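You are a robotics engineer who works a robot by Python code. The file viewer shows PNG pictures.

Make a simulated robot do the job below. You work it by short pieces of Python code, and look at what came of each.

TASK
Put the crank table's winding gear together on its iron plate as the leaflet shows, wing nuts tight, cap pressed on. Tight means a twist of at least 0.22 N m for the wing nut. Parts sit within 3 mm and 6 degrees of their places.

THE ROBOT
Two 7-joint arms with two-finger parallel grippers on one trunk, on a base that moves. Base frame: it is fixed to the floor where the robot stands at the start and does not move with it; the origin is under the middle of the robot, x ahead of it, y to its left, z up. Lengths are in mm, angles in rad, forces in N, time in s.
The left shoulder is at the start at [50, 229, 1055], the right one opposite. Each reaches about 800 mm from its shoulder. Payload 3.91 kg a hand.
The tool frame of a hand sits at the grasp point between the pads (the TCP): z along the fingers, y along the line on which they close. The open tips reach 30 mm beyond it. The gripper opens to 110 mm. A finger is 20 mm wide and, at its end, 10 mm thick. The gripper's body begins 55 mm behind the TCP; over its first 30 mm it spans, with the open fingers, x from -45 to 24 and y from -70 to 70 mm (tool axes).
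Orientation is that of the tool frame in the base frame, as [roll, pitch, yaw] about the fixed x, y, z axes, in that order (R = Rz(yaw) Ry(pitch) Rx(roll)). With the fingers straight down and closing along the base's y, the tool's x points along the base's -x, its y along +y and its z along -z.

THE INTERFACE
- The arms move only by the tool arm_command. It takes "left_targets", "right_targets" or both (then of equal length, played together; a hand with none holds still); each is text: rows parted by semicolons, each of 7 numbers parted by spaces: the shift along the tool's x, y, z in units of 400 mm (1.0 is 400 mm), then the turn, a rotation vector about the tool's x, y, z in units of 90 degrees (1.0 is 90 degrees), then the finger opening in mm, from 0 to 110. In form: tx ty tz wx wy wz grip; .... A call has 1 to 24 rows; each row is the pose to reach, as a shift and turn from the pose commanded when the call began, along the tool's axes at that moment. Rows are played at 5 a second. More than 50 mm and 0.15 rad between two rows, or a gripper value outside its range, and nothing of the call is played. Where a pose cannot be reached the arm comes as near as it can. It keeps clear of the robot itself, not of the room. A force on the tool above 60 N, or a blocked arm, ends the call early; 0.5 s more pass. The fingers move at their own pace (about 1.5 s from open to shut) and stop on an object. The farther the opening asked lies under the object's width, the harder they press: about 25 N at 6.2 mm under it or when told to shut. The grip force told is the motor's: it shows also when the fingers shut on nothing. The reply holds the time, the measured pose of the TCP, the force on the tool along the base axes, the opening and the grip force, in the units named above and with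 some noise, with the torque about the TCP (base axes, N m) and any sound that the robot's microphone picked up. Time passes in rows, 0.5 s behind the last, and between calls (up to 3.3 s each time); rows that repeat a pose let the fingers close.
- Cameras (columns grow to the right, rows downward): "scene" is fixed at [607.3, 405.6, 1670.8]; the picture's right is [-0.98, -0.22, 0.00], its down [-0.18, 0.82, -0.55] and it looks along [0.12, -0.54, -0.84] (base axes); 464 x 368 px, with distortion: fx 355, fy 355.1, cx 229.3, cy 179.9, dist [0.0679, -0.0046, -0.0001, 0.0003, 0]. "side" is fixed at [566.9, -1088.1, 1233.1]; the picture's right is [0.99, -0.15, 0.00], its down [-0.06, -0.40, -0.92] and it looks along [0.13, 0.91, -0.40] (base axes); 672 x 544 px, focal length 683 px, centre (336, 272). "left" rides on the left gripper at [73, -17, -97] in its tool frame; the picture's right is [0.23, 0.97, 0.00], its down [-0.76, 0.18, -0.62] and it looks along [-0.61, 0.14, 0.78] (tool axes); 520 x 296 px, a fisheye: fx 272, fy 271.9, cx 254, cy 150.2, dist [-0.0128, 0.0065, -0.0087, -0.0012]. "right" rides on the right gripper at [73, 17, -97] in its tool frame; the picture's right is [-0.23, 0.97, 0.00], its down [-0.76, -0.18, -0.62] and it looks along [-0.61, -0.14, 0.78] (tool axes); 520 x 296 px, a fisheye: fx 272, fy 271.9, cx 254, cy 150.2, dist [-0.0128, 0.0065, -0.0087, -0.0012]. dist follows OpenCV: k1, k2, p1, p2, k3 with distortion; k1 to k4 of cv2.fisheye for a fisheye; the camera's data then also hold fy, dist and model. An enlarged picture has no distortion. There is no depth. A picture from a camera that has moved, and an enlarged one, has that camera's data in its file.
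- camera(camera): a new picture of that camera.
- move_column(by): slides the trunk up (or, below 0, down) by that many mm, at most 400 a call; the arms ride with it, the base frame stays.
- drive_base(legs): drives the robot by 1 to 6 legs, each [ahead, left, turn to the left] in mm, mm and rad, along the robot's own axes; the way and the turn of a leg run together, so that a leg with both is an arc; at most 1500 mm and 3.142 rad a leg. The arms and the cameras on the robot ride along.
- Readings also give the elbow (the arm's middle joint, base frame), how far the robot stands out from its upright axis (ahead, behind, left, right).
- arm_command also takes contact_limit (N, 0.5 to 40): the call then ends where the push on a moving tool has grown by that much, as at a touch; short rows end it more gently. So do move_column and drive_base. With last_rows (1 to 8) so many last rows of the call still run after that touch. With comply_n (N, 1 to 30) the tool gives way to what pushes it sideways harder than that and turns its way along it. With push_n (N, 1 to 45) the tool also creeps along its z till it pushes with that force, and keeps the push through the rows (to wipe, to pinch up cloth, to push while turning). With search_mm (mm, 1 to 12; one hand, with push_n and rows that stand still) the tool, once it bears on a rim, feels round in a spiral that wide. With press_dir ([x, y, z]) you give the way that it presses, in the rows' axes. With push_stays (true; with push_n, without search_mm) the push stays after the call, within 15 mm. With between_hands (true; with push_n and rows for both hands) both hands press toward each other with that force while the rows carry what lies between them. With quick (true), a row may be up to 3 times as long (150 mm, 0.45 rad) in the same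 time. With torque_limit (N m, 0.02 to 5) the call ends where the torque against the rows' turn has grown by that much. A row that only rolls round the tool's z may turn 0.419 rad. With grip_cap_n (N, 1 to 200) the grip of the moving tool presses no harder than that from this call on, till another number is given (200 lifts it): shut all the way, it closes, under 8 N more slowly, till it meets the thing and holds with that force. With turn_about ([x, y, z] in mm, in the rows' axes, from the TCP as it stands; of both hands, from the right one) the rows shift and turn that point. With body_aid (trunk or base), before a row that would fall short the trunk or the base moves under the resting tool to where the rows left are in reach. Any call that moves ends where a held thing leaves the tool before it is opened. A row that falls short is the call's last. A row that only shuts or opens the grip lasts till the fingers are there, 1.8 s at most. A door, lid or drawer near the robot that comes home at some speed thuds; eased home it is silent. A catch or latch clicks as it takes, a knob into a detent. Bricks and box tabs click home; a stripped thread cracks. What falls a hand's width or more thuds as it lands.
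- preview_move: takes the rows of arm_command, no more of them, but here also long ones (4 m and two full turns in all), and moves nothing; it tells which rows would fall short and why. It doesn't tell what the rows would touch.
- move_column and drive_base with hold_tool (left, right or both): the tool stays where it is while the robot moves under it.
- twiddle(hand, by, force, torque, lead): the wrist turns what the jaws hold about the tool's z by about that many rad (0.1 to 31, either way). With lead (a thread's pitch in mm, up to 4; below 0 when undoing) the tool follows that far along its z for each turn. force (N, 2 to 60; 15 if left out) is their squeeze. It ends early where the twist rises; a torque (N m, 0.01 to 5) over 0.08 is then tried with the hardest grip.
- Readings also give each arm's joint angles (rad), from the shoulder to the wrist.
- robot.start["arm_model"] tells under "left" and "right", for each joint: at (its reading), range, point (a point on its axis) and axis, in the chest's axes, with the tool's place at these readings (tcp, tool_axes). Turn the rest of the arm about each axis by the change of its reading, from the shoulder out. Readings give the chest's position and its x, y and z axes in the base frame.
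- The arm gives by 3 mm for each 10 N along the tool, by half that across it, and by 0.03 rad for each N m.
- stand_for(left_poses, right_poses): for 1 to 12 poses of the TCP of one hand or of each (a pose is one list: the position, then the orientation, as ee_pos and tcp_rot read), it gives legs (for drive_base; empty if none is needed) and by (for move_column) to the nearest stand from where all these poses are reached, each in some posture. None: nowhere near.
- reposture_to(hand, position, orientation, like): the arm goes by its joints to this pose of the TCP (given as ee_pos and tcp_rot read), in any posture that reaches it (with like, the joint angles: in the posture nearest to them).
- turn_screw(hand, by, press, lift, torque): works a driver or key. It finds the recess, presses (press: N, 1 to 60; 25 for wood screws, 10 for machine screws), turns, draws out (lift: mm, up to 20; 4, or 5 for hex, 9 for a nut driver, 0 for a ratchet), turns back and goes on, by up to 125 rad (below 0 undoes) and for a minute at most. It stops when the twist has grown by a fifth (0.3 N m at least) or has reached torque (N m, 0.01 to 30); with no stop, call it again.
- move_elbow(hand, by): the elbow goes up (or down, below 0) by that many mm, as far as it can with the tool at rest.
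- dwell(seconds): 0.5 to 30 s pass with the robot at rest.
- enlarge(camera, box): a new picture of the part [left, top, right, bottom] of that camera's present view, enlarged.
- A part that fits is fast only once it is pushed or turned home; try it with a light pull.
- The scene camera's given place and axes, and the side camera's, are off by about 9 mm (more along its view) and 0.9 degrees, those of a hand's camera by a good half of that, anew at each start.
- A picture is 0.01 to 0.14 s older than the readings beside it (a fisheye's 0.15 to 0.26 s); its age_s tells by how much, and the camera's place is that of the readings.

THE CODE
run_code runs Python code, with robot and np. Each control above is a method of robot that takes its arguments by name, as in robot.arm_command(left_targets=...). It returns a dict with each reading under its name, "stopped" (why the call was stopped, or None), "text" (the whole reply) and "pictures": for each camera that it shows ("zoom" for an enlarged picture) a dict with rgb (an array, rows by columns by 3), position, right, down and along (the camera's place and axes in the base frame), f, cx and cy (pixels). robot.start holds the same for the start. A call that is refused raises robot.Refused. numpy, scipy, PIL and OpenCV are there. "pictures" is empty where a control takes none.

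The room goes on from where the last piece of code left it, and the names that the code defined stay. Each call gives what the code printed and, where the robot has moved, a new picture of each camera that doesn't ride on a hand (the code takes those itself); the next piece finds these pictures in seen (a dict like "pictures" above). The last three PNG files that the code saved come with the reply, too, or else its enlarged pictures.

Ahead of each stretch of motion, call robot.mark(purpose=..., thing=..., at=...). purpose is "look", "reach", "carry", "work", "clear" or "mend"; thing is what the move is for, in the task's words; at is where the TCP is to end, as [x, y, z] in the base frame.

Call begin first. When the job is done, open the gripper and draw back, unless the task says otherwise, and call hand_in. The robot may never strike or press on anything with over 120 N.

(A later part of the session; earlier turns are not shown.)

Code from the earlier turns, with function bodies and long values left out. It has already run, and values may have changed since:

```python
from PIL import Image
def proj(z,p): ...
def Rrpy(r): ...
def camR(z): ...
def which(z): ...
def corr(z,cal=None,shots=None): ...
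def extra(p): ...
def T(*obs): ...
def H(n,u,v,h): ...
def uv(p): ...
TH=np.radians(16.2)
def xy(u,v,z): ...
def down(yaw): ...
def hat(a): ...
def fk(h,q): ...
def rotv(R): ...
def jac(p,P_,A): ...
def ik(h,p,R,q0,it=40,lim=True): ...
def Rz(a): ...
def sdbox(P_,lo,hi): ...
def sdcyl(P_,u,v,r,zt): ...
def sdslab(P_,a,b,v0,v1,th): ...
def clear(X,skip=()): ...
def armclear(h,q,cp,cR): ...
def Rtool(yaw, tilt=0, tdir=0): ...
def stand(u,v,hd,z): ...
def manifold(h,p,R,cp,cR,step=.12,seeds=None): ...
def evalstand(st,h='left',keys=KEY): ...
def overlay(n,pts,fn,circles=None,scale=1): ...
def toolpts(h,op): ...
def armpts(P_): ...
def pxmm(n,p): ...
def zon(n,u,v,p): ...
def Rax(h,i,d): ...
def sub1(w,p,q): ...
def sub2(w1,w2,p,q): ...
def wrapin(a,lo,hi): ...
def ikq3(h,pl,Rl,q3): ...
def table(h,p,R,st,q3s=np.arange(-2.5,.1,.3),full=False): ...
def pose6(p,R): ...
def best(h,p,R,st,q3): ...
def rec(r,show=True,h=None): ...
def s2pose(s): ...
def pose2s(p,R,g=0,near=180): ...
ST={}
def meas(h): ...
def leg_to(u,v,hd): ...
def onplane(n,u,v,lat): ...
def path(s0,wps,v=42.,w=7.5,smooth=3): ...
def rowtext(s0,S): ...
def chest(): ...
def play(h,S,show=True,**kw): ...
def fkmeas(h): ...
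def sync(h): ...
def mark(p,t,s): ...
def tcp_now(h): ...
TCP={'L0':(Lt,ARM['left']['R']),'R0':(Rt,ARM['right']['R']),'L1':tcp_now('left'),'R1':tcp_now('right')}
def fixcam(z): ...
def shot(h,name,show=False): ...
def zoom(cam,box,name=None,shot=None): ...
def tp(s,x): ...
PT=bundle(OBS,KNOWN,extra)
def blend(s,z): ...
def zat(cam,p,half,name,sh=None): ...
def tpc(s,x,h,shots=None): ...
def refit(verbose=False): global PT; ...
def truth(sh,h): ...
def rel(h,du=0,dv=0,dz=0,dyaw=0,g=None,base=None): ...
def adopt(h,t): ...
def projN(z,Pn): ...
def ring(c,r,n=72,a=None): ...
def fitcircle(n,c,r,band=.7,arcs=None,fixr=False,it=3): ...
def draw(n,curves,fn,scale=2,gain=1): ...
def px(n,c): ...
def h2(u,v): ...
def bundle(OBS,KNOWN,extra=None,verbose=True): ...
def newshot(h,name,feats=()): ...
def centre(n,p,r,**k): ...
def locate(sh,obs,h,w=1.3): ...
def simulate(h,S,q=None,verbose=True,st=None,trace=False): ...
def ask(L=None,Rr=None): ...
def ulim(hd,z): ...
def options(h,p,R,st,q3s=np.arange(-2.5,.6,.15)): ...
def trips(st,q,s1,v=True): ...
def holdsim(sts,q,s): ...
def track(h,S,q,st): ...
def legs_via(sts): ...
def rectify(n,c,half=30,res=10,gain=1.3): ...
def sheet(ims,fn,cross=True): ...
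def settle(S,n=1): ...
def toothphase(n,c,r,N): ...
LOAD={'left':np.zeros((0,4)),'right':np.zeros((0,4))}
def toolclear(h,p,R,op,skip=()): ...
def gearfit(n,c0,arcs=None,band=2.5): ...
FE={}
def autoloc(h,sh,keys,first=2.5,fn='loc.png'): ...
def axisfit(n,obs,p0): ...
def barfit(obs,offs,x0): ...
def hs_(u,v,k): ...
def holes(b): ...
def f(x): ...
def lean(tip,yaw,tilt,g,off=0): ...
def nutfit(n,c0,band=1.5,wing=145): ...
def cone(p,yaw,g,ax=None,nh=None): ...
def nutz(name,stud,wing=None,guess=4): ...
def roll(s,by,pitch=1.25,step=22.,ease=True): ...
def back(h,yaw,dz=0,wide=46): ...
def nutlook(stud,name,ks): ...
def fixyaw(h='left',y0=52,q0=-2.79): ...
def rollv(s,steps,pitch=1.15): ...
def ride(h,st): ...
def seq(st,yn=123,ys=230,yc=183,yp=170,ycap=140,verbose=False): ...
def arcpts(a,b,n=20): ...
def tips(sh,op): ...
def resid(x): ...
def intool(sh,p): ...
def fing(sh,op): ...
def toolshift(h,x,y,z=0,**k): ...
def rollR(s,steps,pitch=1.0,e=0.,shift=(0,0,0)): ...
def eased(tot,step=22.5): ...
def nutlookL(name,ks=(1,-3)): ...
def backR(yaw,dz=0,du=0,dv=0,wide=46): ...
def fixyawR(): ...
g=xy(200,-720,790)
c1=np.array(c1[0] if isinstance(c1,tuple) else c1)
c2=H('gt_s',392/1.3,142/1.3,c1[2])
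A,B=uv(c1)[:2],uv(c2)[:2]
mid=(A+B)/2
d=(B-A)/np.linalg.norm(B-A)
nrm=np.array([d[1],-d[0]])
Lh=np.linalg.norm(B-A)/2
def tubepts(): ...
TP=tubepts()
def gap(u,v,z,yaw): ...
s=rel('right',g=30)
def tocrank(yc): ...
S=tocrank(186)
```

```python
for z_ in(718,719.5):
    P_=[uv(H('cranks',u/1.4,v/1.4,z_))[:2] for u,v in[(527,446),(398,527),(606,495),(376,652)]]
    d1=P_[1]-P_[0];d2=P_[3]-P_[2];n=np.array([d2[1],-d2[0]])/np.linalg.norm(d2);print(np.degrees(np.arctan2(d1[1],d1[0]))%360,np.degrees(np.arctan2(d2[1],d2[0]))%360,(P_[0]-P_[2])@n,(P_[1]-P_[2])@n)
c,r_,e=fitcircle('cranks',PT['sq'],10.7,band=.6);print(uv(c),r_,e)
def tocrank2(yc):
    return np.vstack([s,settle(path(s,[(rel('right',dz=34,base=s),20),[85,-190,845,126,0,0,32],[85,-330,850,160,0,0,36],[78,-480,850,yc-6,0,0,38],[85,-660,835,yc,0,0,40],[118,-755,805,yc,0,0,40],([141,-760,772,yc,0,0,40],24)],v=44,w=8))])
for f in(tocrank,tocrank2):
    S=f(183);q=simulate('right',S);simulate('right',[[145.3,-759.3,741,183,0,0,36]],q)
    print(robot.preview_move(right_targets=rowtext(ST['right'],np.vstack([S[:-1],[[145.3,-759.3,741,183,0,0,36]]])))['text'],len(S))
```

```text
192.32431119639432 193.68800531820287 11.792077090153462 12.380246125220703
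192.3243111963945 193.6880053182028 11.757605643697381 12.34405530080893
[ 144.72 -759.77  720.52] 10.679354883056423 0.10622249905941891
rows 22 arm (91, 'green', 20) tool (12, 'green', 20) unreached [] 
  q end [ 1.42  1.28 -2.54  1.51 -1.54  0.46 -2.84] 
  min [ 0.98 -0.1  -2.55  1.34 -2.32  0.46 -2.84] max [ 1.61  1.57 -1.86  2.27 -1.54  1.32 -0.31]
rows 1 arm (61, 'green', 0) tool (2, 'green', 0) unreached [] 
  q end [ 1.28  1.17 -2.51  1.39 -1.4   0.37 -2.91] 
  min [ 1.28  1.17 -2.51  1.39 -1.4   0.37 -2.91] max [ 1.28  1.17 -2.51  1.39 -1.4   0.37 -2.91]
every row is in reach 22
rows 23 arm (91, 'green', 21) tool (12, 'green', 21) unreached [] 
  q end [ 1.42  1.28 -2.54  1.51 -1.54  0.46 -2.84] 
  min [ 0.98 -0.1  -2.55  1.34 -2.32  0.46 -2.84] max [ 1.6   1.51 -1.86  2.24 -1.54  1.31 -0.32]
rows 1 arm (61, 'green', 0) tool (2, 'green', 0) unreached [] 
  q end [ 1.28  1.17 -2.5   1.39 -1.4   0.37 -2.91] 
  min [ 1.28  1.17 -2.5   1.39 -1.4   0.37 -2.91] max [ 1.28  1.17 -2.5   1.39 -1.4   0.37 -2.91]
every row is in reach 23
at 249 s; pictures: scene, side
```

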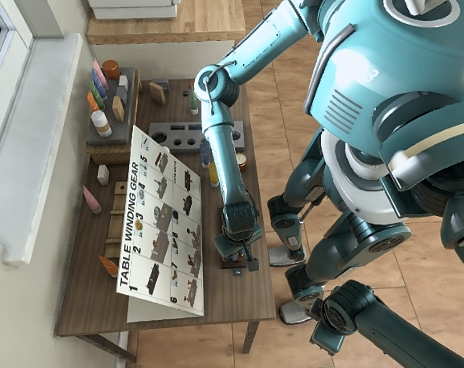

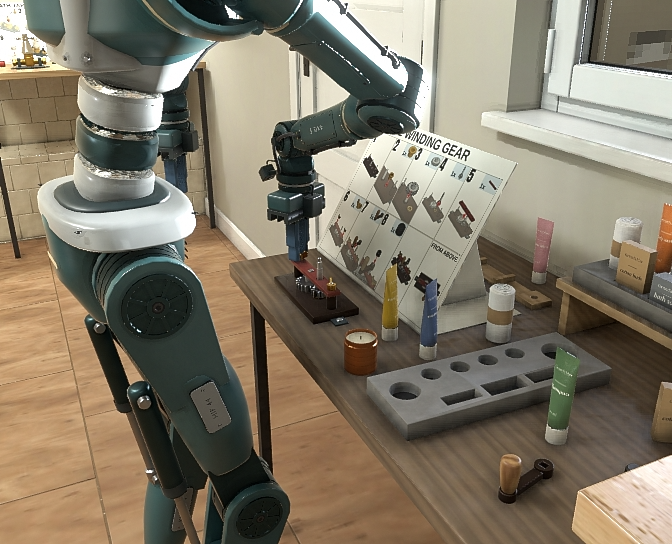

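```python
S=tocrank(182)
mark('reach','crank',[145,-759.5,741]);r=play('right',S)
shot('right','Rc',True)
zat('right',PT['sq'],60,'Rc_z','Rc');zat('side',PT['sq']+[0,0,12],36,'Rc_s')
draw('Rc_z',[ring(PT['sq'],10.7,48)],'a.png',scale=1.6,gain=1.5)
draw('Rc_s',[ring(PT['sq'],10.7,48),fing('Rc',40)],'b.png',scale=1.4,gain=1.4)
```

```text
stopped: None clock 254.3
right [ 147.58 -758.39  771.7   182.46   -0.11   -0.15   39.2 ] F [0.85 0.06 0.  ] M [ 0.01 -0.01 -0.02] grip 0.0 q [ 1.15  1.35 -2.15  1.5  -1.62  0.57 -2.85] elbow [ -13.67 -792.24 1213.9 ] chest z 1259.1
cam-derived minus reading [-0.74  1.91  0.09]
at 254 s; pictures: scene, side, Rc.png, a.png, b.png
```

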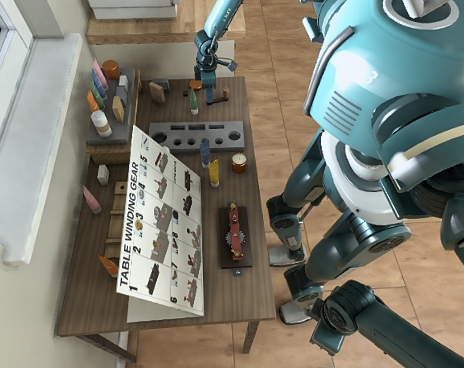

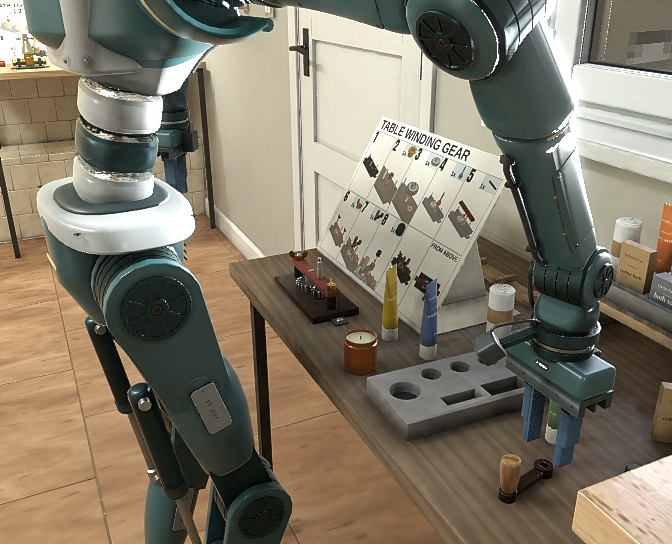

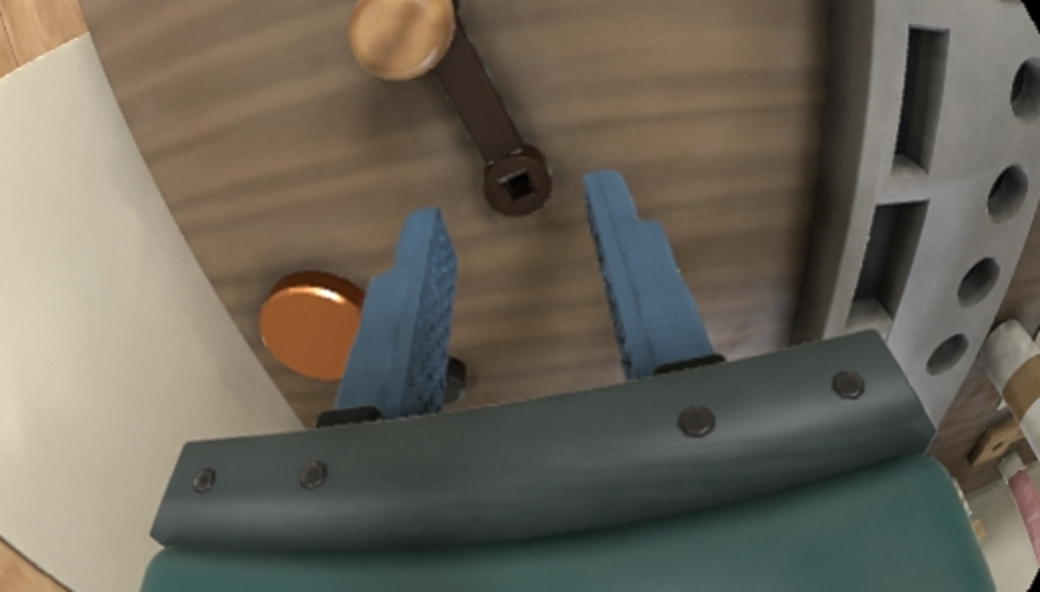

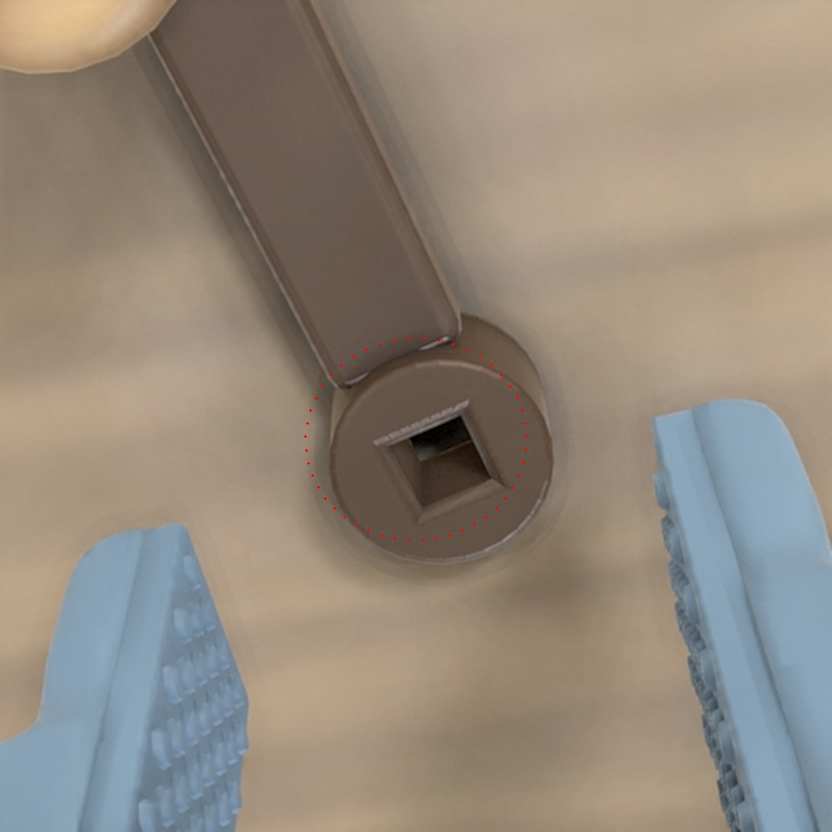

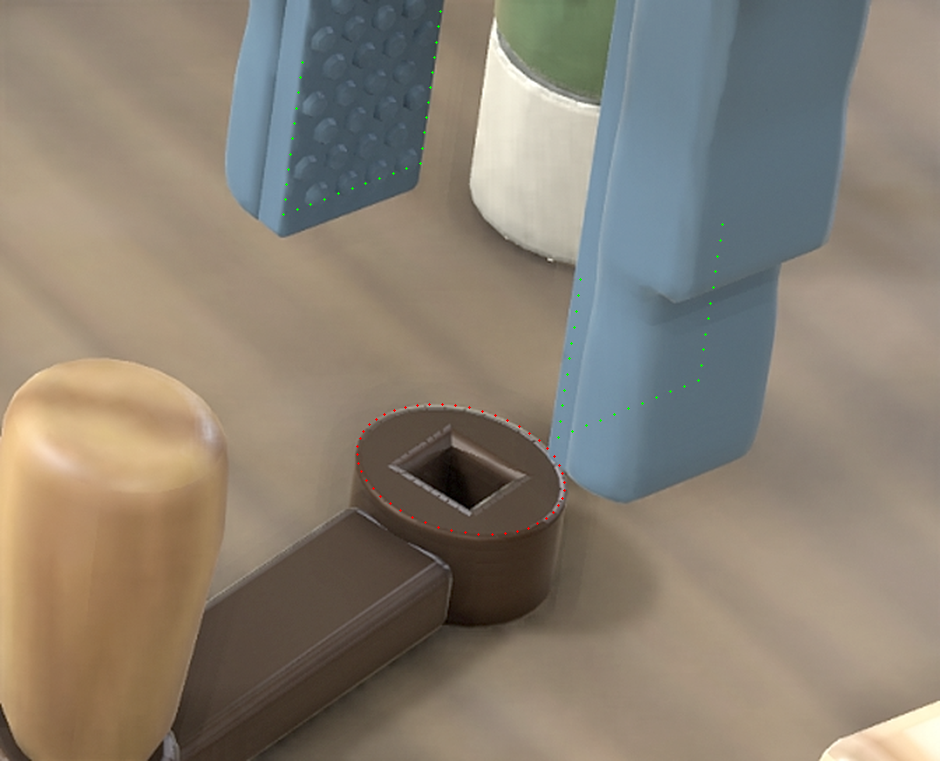

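```python
print(meas('right'),fkmeas('right'),ST['right'],truth('Rc','right'))
R=TCP['Rc'][1];res=[]
for z0 in(720,722,724,726):
    c0=H('Rc_z',441/1.6,461/1.6,z0);c,r_,e=fitcircle('Rc_z',c0,10.7,band=.6,arcs=[(-90,120)]);x=intool('Rc',c)
    t=PT['sq']-R@x
    print(z0,x,r_,e,uv(t),[np.round(proj(corr('Rc_s'),t+R@[xx,20.4,30])*1.4,0) for xx in(9.7,-9.7)],'seen (281,238),(418,187)')
sq=[uv(H('Rc_z',u/1.6,v/1.6,723))[:2] for u,v in[(374,442),(470,399),(508,485),(418,523)]]
print([ (np.linalg.norm(sq[i]-sq[i-1]).round(2),round(np.degrees(np.arctan2(*(sq[i]-sq[i-1])[::-1]))%90,1)) for i in range(4)])
e1=[uv(H('Rc_z',u/1.6,v/1.6,721))[:2] for u,v in[(337,385),(150,38),(461,320),(314,2)]];print([np.degrees(np.arctan2(*(e1[i+1]-e1[i])[::-1]))%360 for i in(0,2)])
```

```text
[ 147.58 -758.39  771.7   182.46   -0.11   -0.15   39.2 ] [ 147.14 -759.12  771.43  182.5    -0.03   -0.17   39.2 ] [ 141. -760.  772.  182.    0.    0.   40.] [ 147.3  -758.07  771.6   182.48   -0.08   -0.18   40.  ]
720 [-0.5   0.19 51.6 ] 11.061902865374313 0.09803723718772235 [ 144.93 -759.73  772.12] [array([279., 227.]), array([417., 175.])] seen (281,238),(418,187)
722 [ 0.54  0.35 49.6 ] 10.9475614997453 0.09035933126170431 [ 145.97 -759.85  770.12] [array([285., 240.]), array([423., 188.])] seen (281,238),(418,187)
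724 [ 1.41  0.66 47.6 ] 10.769665896453692 0.05249551140795834 [ 146.85 -760.11  768.12] [array([292., 255.]), array([429., 203.])] seen (281,238),(418,187)
726 [ 2.43  0.84 45.6 ] 10.63729043172248 0.05501472839720871 [ 147.89 -760.24  766.12] [array([298., 268.]), array([435., 216.])] seen (281,238),(418,187)
[(np.float64(9.71), np.float64(14.8)), (np.float64(10.05), np.float64(14.7)), (np.float64(9.8), np.float64(12.5)), (np.float64(9.65), np.float64(14.2))]
[np.float64(194.55750215508894), np.float64(193.86432080240243)]
at 254 s; pictures: none, as the robot has not moved
```

```python
ST['right']=np.array([147.3,-758.6,771.8,182.52,-.03,-.08,40.])
t=toolshift('right',.5,.35,30.2,g=36);print(t,gap(145.8,-759.8,740,182.5))
S=path(ST['right'],[(rel('right',dz=14,base=t),12),(t,7)],smooth=2)
S=np.vstack([S,t,rel('right',g=0,base=t),rel('right',g=0,base=t)])
r=play('right',S)
shot('right','Rd',True);zat('right',tp('Rd',[5,0,20]),60,'Rd_z','Rd');draw('Rd_z',[ring(tp('Rd',[0,0,19.7]),10.95,48)],'a.png',scale=1.5,gain=1.5)
zat('side',PT['sq']+[0,0,12],46,'Rd_s');draw('Rd_s',[ring(PT['sq'],10.9,48)],'b.png',scale=1.3,gain=1.4)
```

```text
[ 146.79 -758.27  741.6   182.52   -0.03   -0.08   36.  ] (np.float64(22.9), np.float64(11.5), np.float64(107.3))
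stopped: None clock 256.6
right [ 146.91 -759.96  741.5   182.46   -0.22   -0.27   21.1 ] F [ 0.32  0.01 -0.1 ] M [-0.03 -0.02  0.01] grip 24.6 q [ 1.06  1.26 -2.15  1.39 -1.55  0.49 -2.89] elbow [   2.54 -781.23 1194.  ] chest z 1259.1
cam-derived minus reading [-0.54  0.89  1.32]
at 257 s; pictures: scene, side, Rd.png, a.png, b.png
```

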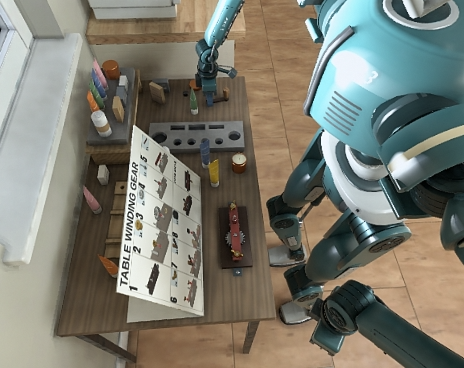

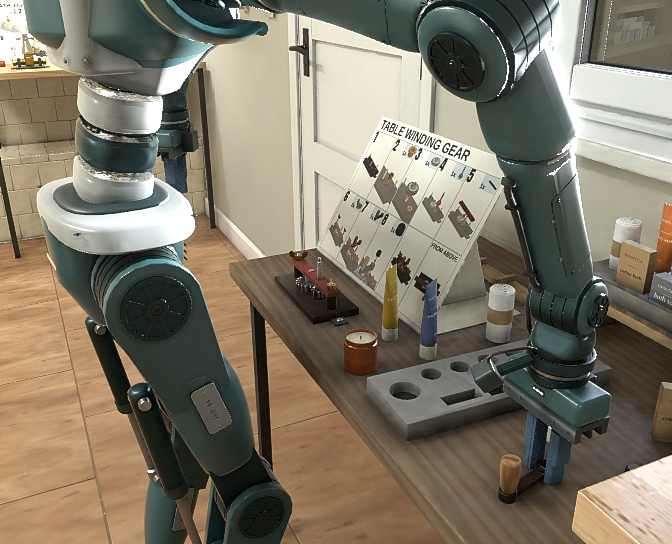

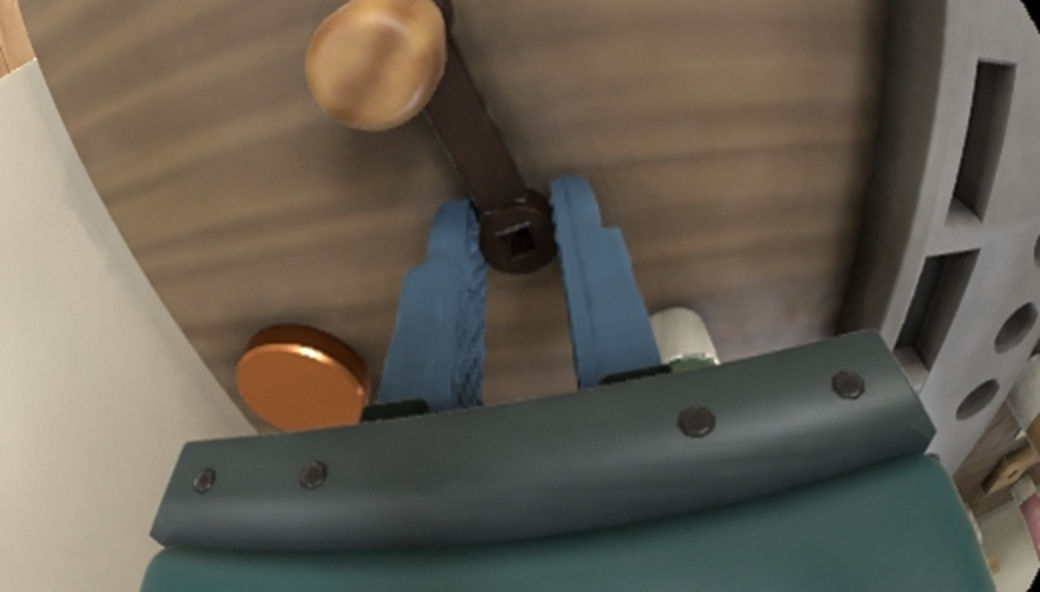

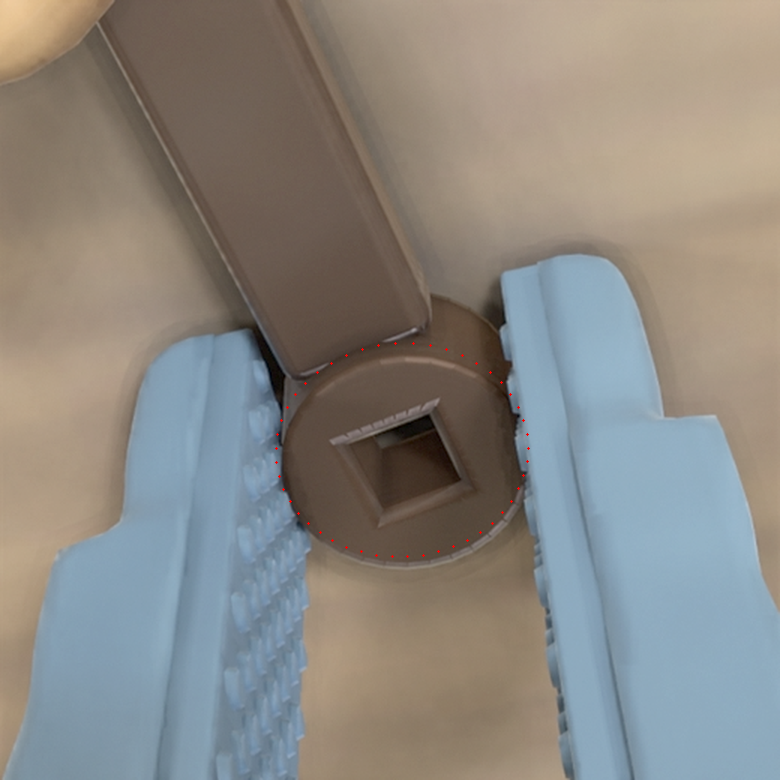

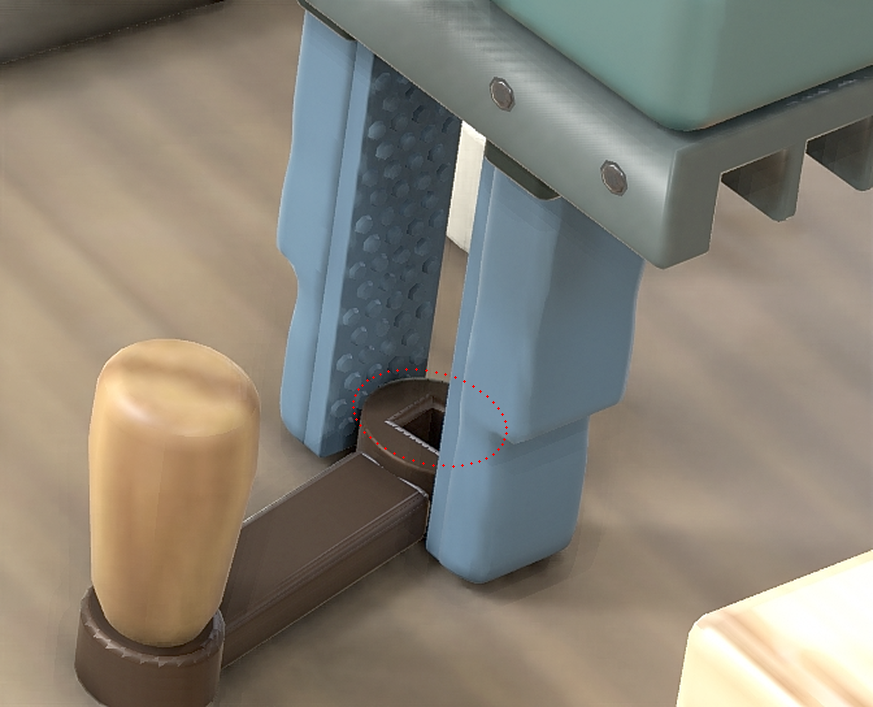

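```python
mark('carry','crank',[89.5,-245.5,808])
S=np.array([rel('right',dz=z,du=u) for z,u in((3,0),(8,-1),(14,-4))])
r=play('right',S)
shot('right','Re',True);zat('right',tp('Re',[5,0,20]),60,'Re_z','Re');draw('Re_z',[ring(tp('Re',[0,0,19.7]),10.95,48)],'a.png',scale=1.5,gain=1.5)
zat('side',PT['sq']+[0,0,12],46,'Re_s');draw('Re_s',[ring(PT['sq'],10.9,48)],'b.png',scale=1.3,gain=1.4)
```

```text
stopped: None clock 257.5
right [ 141.66 -760.1   756.2   182.46   -0.22   -0.16   21.1 ] F [-1.15  0.33 -2.  ] M [ 0.01 -0.05  0.03] grip 25.3 q [ 1.09  1.31 -2.15  1.46 -1.61  0.52 -2.85] elbow [  -4.03 -789.52 1205.4 ] chest z 1259.1
cam-derived minus reading [-0.85  1.16  0.79]
at 258 s; pictures: scene, side, Re.png, a.png, b.png
```

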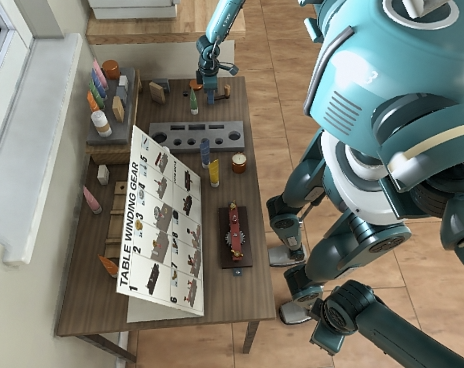

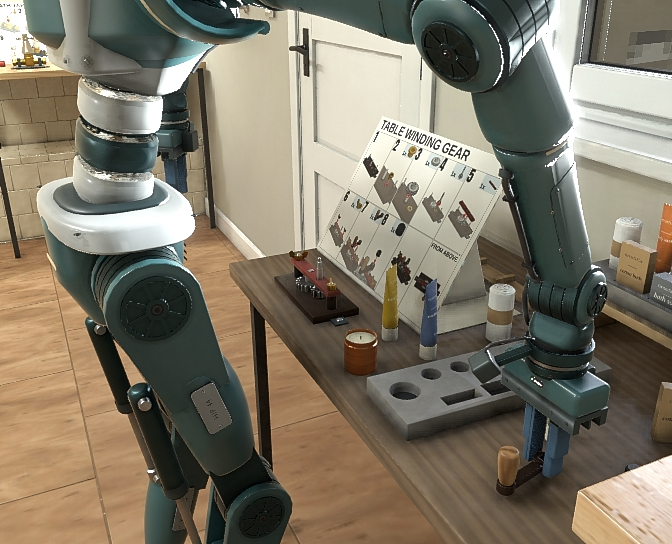

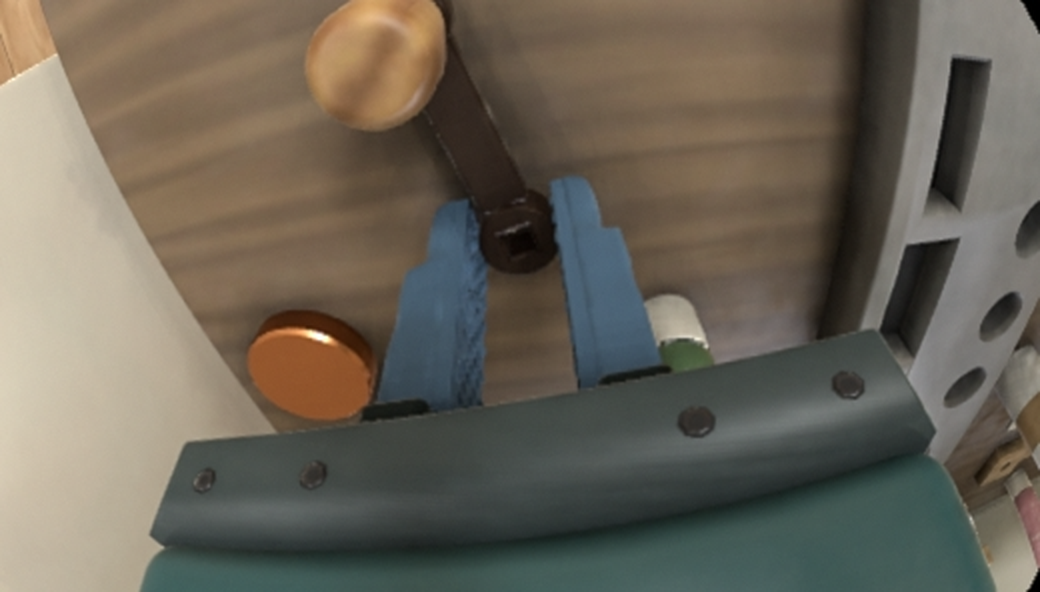

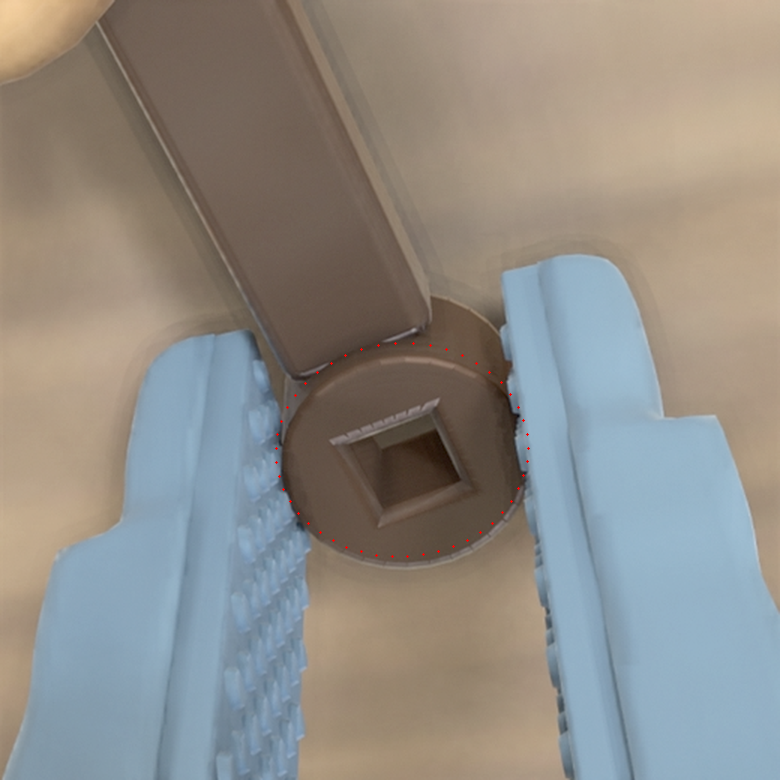

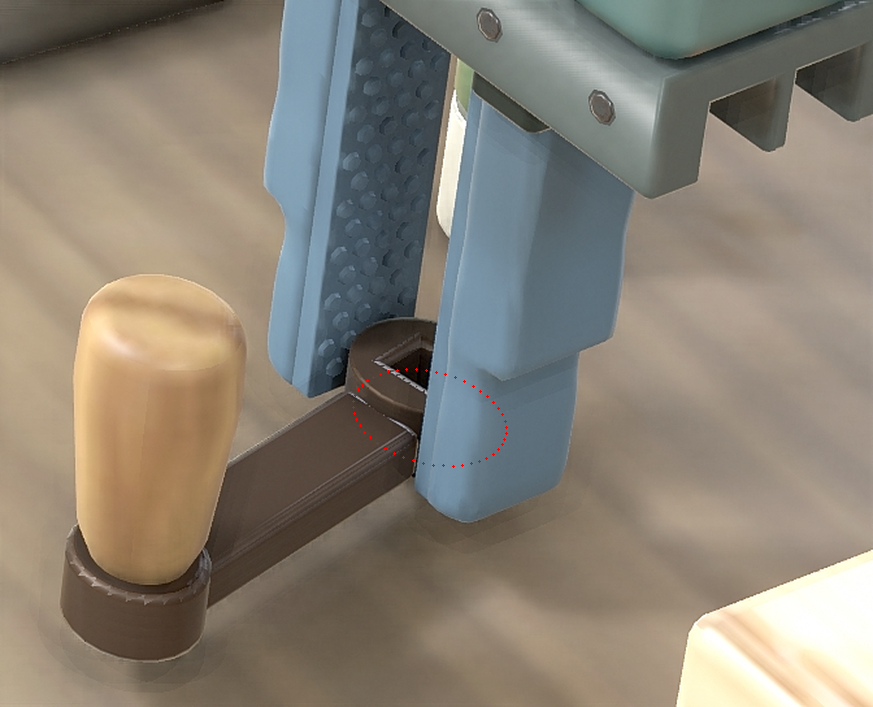

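```python
zt=tp('Re',[0,0,19.7])[2]
sq=[intool('Re',H('Re_z',u/1.5,v/1.5,zt)) for u,v in[(331,441),(439,398),(475,488),(378,526)]];print(np.mean(sq,0))
print([(np.linalg.norm(sq[i]-sq[i-1]).round(2),round(np.degrees(np.arctan2(*(sq[i]-sq[i-1])[1::-1]))%90-90,1)) for i in range(4)])
c,r_,e=fitcircle('Re_z',tp('Re',[-.8,0,19.7]),10.9,band=.5,arcs=[(-60,60)],fixr=True);print(intool('Re',c),r_,e)
e1=[intool('Re',H('Re_z',u/1.5,v/1.5,zt-2.5)) for u,v in[(288,372),(98,26),(430,298),(298,2)]];print([np.degrees(np.arctan2(*(e1[i+1]-e1[i])[1::-1])) for i in(0,2)])
sh=PT['hole'].copy();sh[2]=784
zat('side',sh,12,'sh_s')
def square(c,a,ang):
    k=np.array([[1,1],[-1,1],[-1,-1],[1,-1],[1,1]])*a/2;P_=np.vstack([np.linspace(k[i],k[i+1],10) for i in range(4)]);return np.array(c)+np.c_[P_,0*P_[:,0]]@Rz(TH+np.radians(ang)).T
at=lambda z:np.r_[PT['hole'][:2],z]
draw('sh_s',[square(at(787.3),7.1,.5),square(at(776.6),7.1,.5),ring(at(794.5),2.65,24),ring(at(776),5,36)],'a.png',scale=1.5,gain=1.2)
zat('side',xy(89,-220,755),52,'asm');draw('asm',[],'b.png',scale=1.5,gain=1.3)
```

```text
[-1.    0.12 19.71]
[(np.float64(9.9), np.float64(-10.9)), (np.float64(10.13), np.float64(-11.1)), (np.float64(9.82), np.float64(-7.0)), (np.float64(9.45), np.float64(-11.7))]
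[-0.84 -0.36 19.7 ] 10.9 0.040879752744248106
[np.float64(-10.69286515858801), np.float64(-9.607190618931641)]
at 258 s; pictures: a.png, b.png
```

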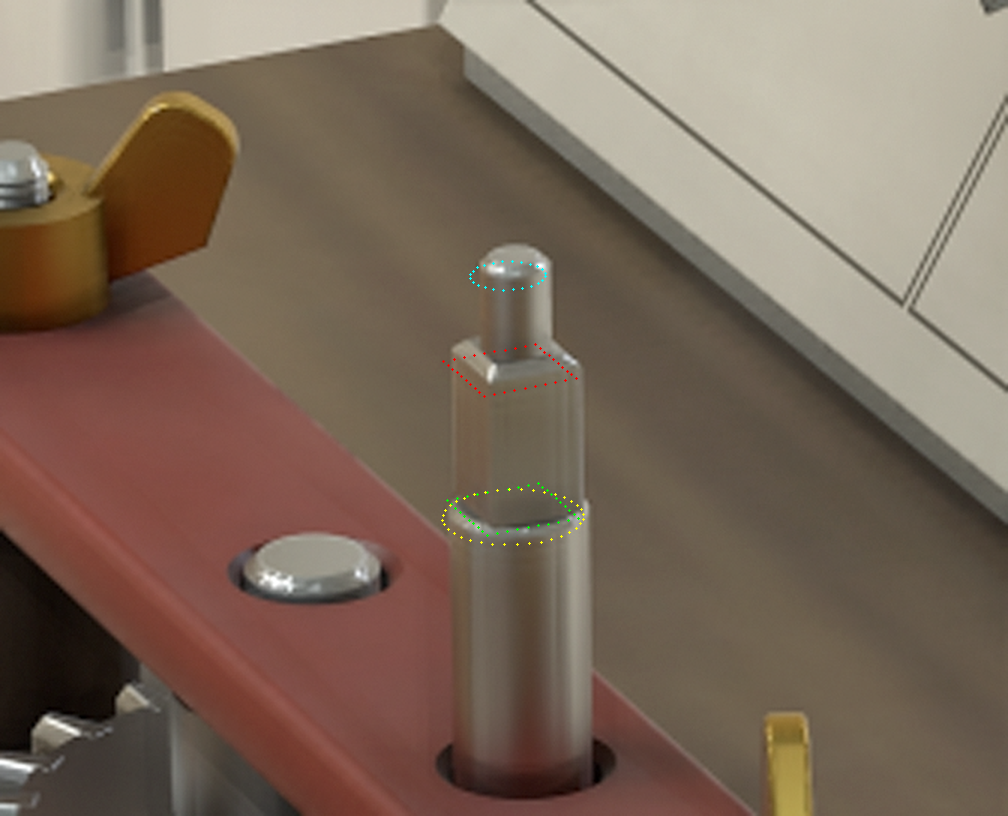

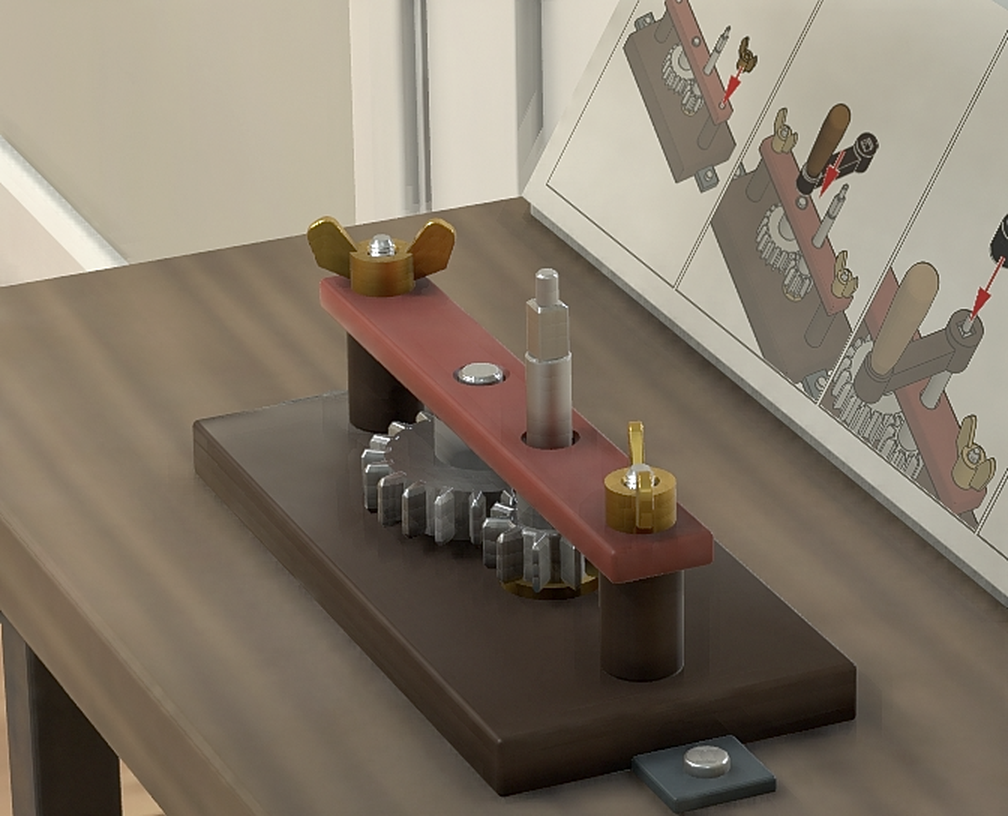

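```python
LOAD['right']=np.array([[0,0,25,11],[30,-5.5,26,8],[62,-11,25,10],[62,-11,0,11],[62,-11,-12,11]],float)
S=settle(path(ST['right'],[([122,-760,790,181,0,0,0],22),[90,-715,840,178,0,0,0],[78,-480,856,172,0,0,0],[82,-320,856,170,0,0,0],([89,-252,846,170,0,0,0],28),([89,-245.4,833,170,0,0,0],14)],v=38))
simulate('right',S);print(min(min(gap(*x[:4])) for x in S),len(S))
r=play('right',S)
shot('right','Rf',True);zat('right',tp('Rf',[0,0,35]),75,'Rf_z','Rf')
zat('side',at(800),22,'Rf_s')
draw('Rf_z',[ring(tp('Rf',[-.9,0,19.7]),10.9,48),ring(at(795),2.65,24),ring(at(756.7),6.4,36),ring(PT['pin top'],4.6,36)],'a.png',scale=1.7,gain=1.5)
draw('Rf_s',[ring(tp('Rf',[-.9,0,31.4]),10.9,48),ring(at(795),2.65,24),fing('Rf',21.1)],'b.png',scale=1.5,gain=1.4)
```

```text
rows 21 arm (80, 'green', 0) tool (6, 'green', 0) unreached [] 
  q end [ 1.07  0.24 -1.86  1.8  -2.16  1.32 -1.13] 
  min [ 1.07  0.24 -2.15  1.49 -2.31  0.54 -2.83] max [ 1.24  1.6  -1.86  2.27 -1.63  1.34 -1.12]
17.1 21
stopped: None clock 261.9
right [  90.22 -247.19  834.    170.02    0.11   -0.05   21.1 ] F [ 0.52 -0.36 -0.7 ] M [-0.01 -0.06 -0.02] grip 25.5 q [ 1.03  0.25 -1.82  1.8  -2.18  1.35 -1.16] elbow [ 142.25 -530.13 1097.5 ] chest z 1260.2
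cam-derived minus reading [-0.87  0.93 -0.37]
at 262 s; pictures: scene, side, Rf.png, a.png, b.png
```

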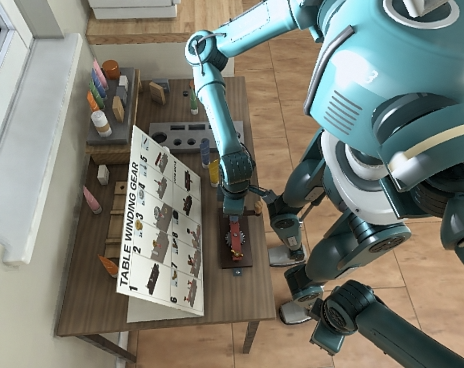

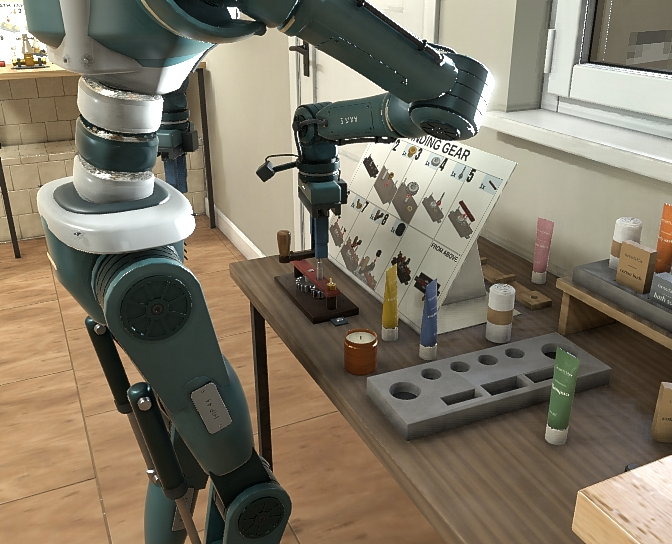

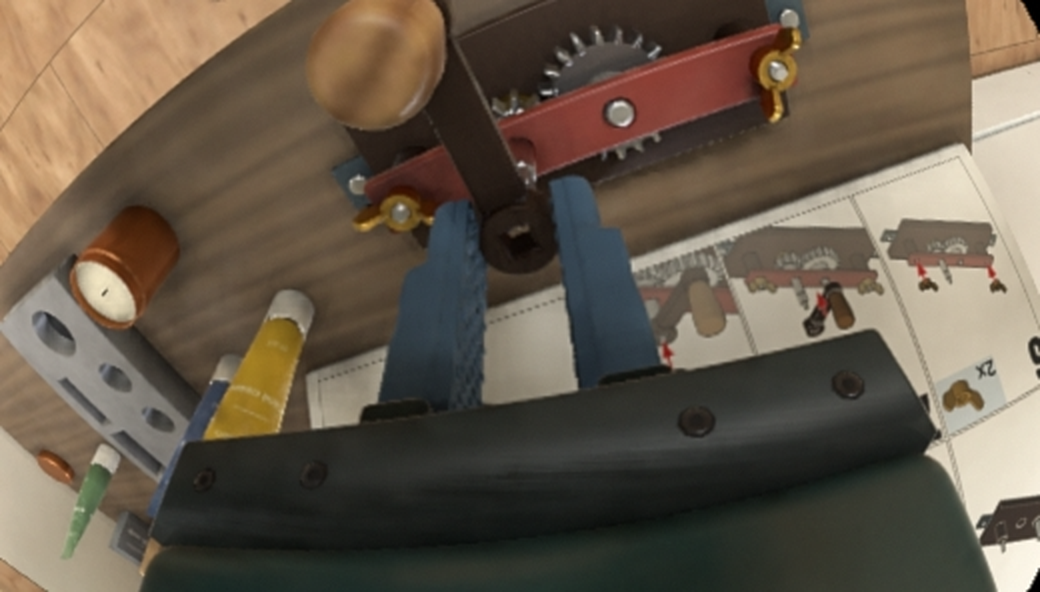

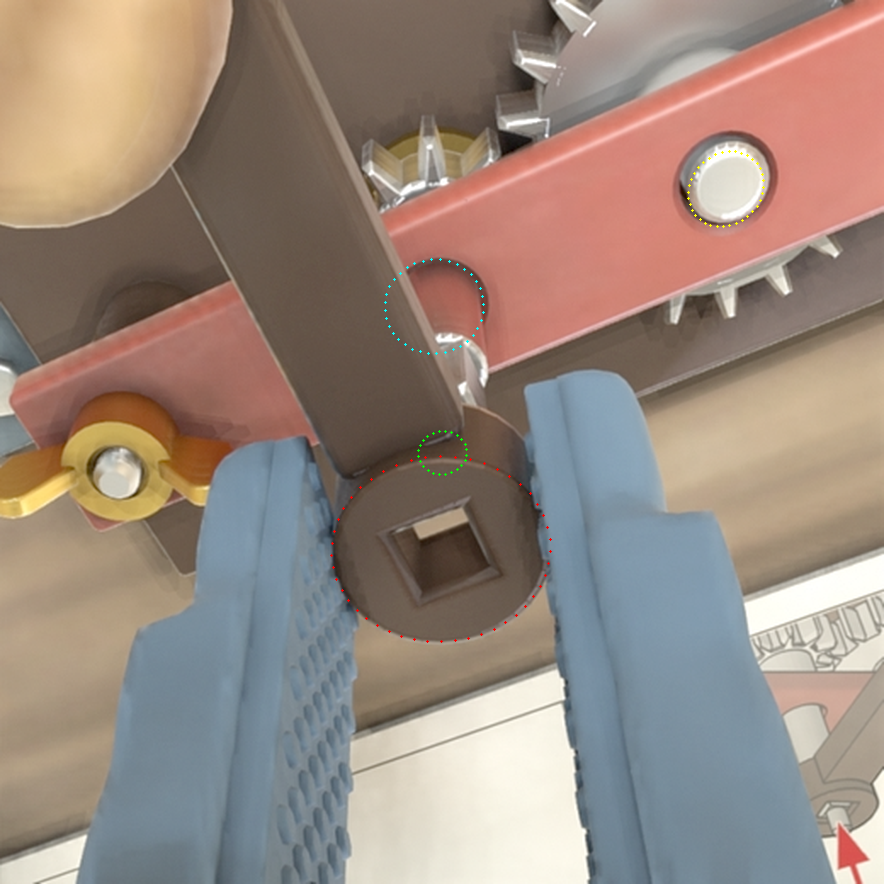

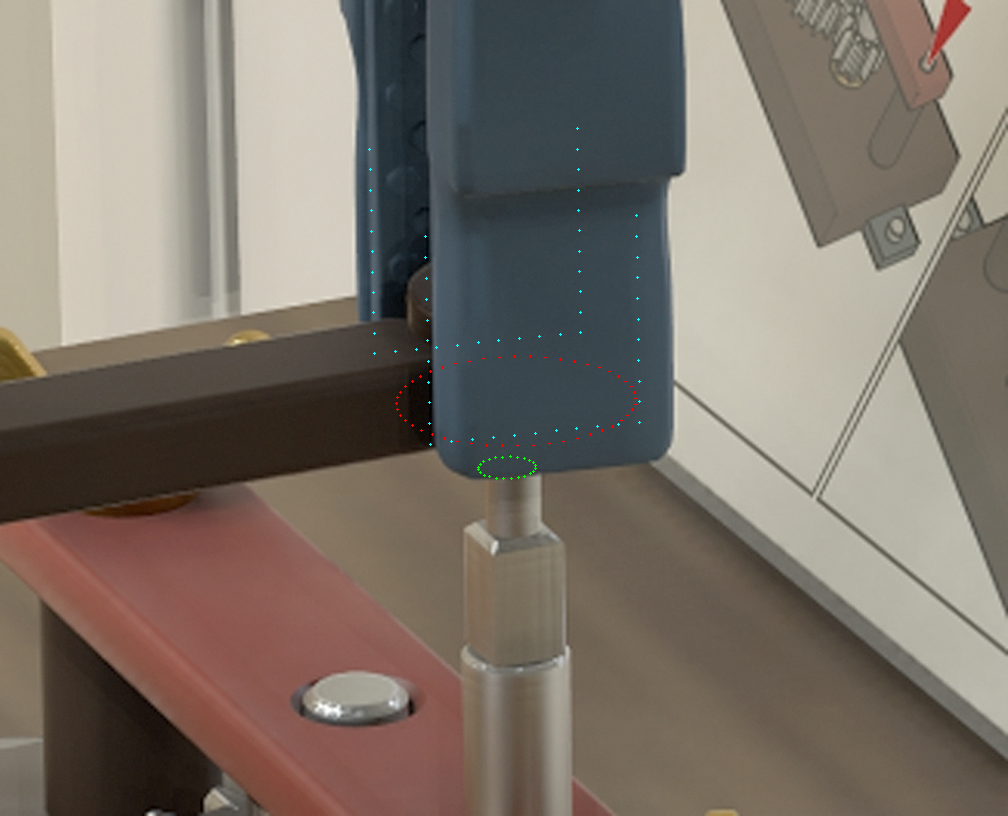

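```python
obs=[];ims=[]
for k,r0 in(('pin top',4.6),('studR top',2.),('studL top',2.),('lugL',4.),('lugR',4.)):
    n='Rf_'+k;zat('right',PT[k],16,n,'Rf');draw(n,[ring(PT[k],r0,24),[PT[k]]],'t.png',scale=.6,gain=1.2);ims.append(np.array(Image.open('t.png')))
Image.fromarray(np.hstack(ims)).save('a.png')
zat('side',tp('Rf',[10,0,25]),10,'Rf_s2')
draw('Rf_s2',[ring(tp('Rf',[-.9,0,19.7]),10.8,72),ring(tp('Rf',[-1.9,-.2,21.3]),10.95,72),fing('Rf',21.1)],'b.png',scale=1.5,gain=1.9)
print(FE.keys())
```

```text
dict_keys(['bush', 'pillarR', 'pillarL', 'lugR', 'lugL', 'gear'])
at 262 s; pictures: t.png, a.png, b.png
```

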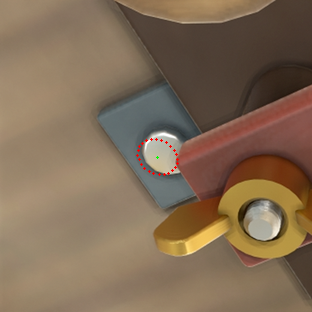

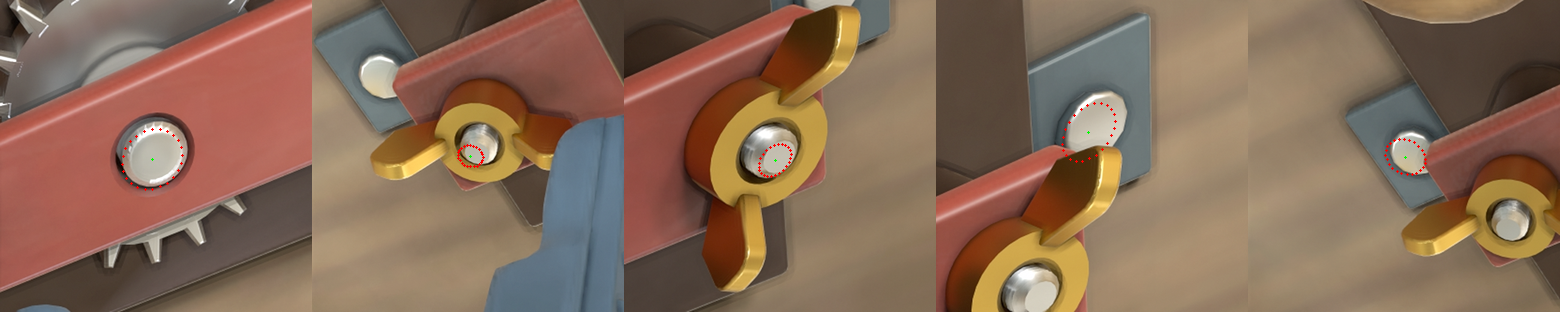

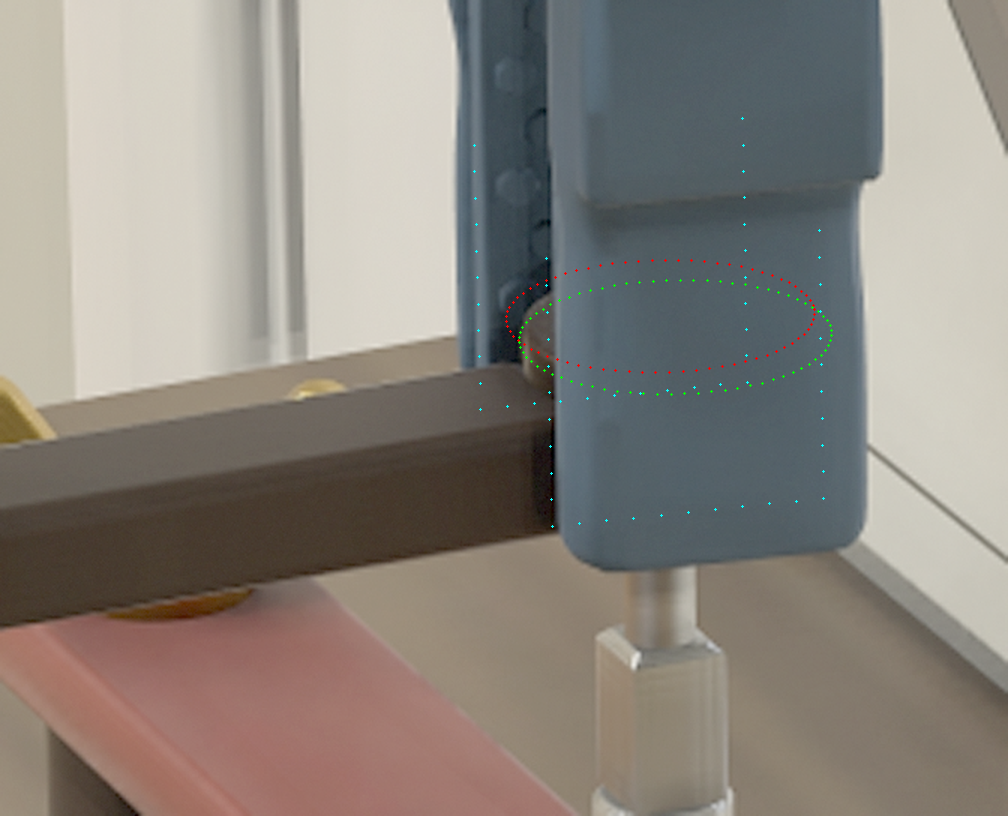

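```python
obs=[('Rf_'+k,(u+.5)/.6-.5,(v+.5)/.6-.5,PT[k]) for k,u,v in[('pin top',155,154),('studR top',162,154),('studL top',155,159),('lugL',160,124),('lugR',165,153)]]
print(locate('Rf',obs,'right',w=2.5))
hub=tpc('Rf',[-1.6,-.1,20.7],'right');print('hub',uv(hub))
# shaft's shoulder in the hand view
draw('Rf_z',[ring(hub,10.9,48),ring(at(776.4),5,36),ring(at(756.7),5,36),square(at(787.3),7.1,.5)],'a.png',scale=1.7,gain=1.5)
zat('right',at(775),20,'Rf_z2','Rf');draw('Rf_z2',[ring(at(776),5,36),ring(at(756.7),6.4,36),square(at(787.3),7.1,.5)],'b.png',scale=1.5,gain=1.3)
e1=[uv(H('Rf_z',u/1.7,v/1.7,hub[2]-2.5)) for u,v in[(339,472),(174,168),(463,402),(285,2)]];print([np.degrees(np.arctan2(*(e1[i+1]-e1[i])[1::-1]))%360 for i in(0,2)])
e1=[uv(H('Rf_z',u/1.7,v/1.7,756.7)) for u,v in[(492,371),(882,212),(20,373),(840,9)]];print([np.degrees(np.arctan2(*(e1[i+1]-e1[i])[1::-1]))%360 for i in(0,2)])
```

```text
locate [-0.01  0.04  0.27] [-3.03 -2.25 -1.95] res px [ 2.   2.6  1.2 -2.3  1.7 -5.8 -2.6  4.8 -5.2  1.1]
[  89.4  -246.82  833.68  169.82   -0.02    0.06    0.  ]
hub [  90.97 -247.23  812.98]
[np.float64(180.3430116233399), np.float64(179.48542944267936)]
[np.float64(90.35810814126368), np.float64(90.23921113576515)]
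at 262 s; pictures: a.png, b.png
```

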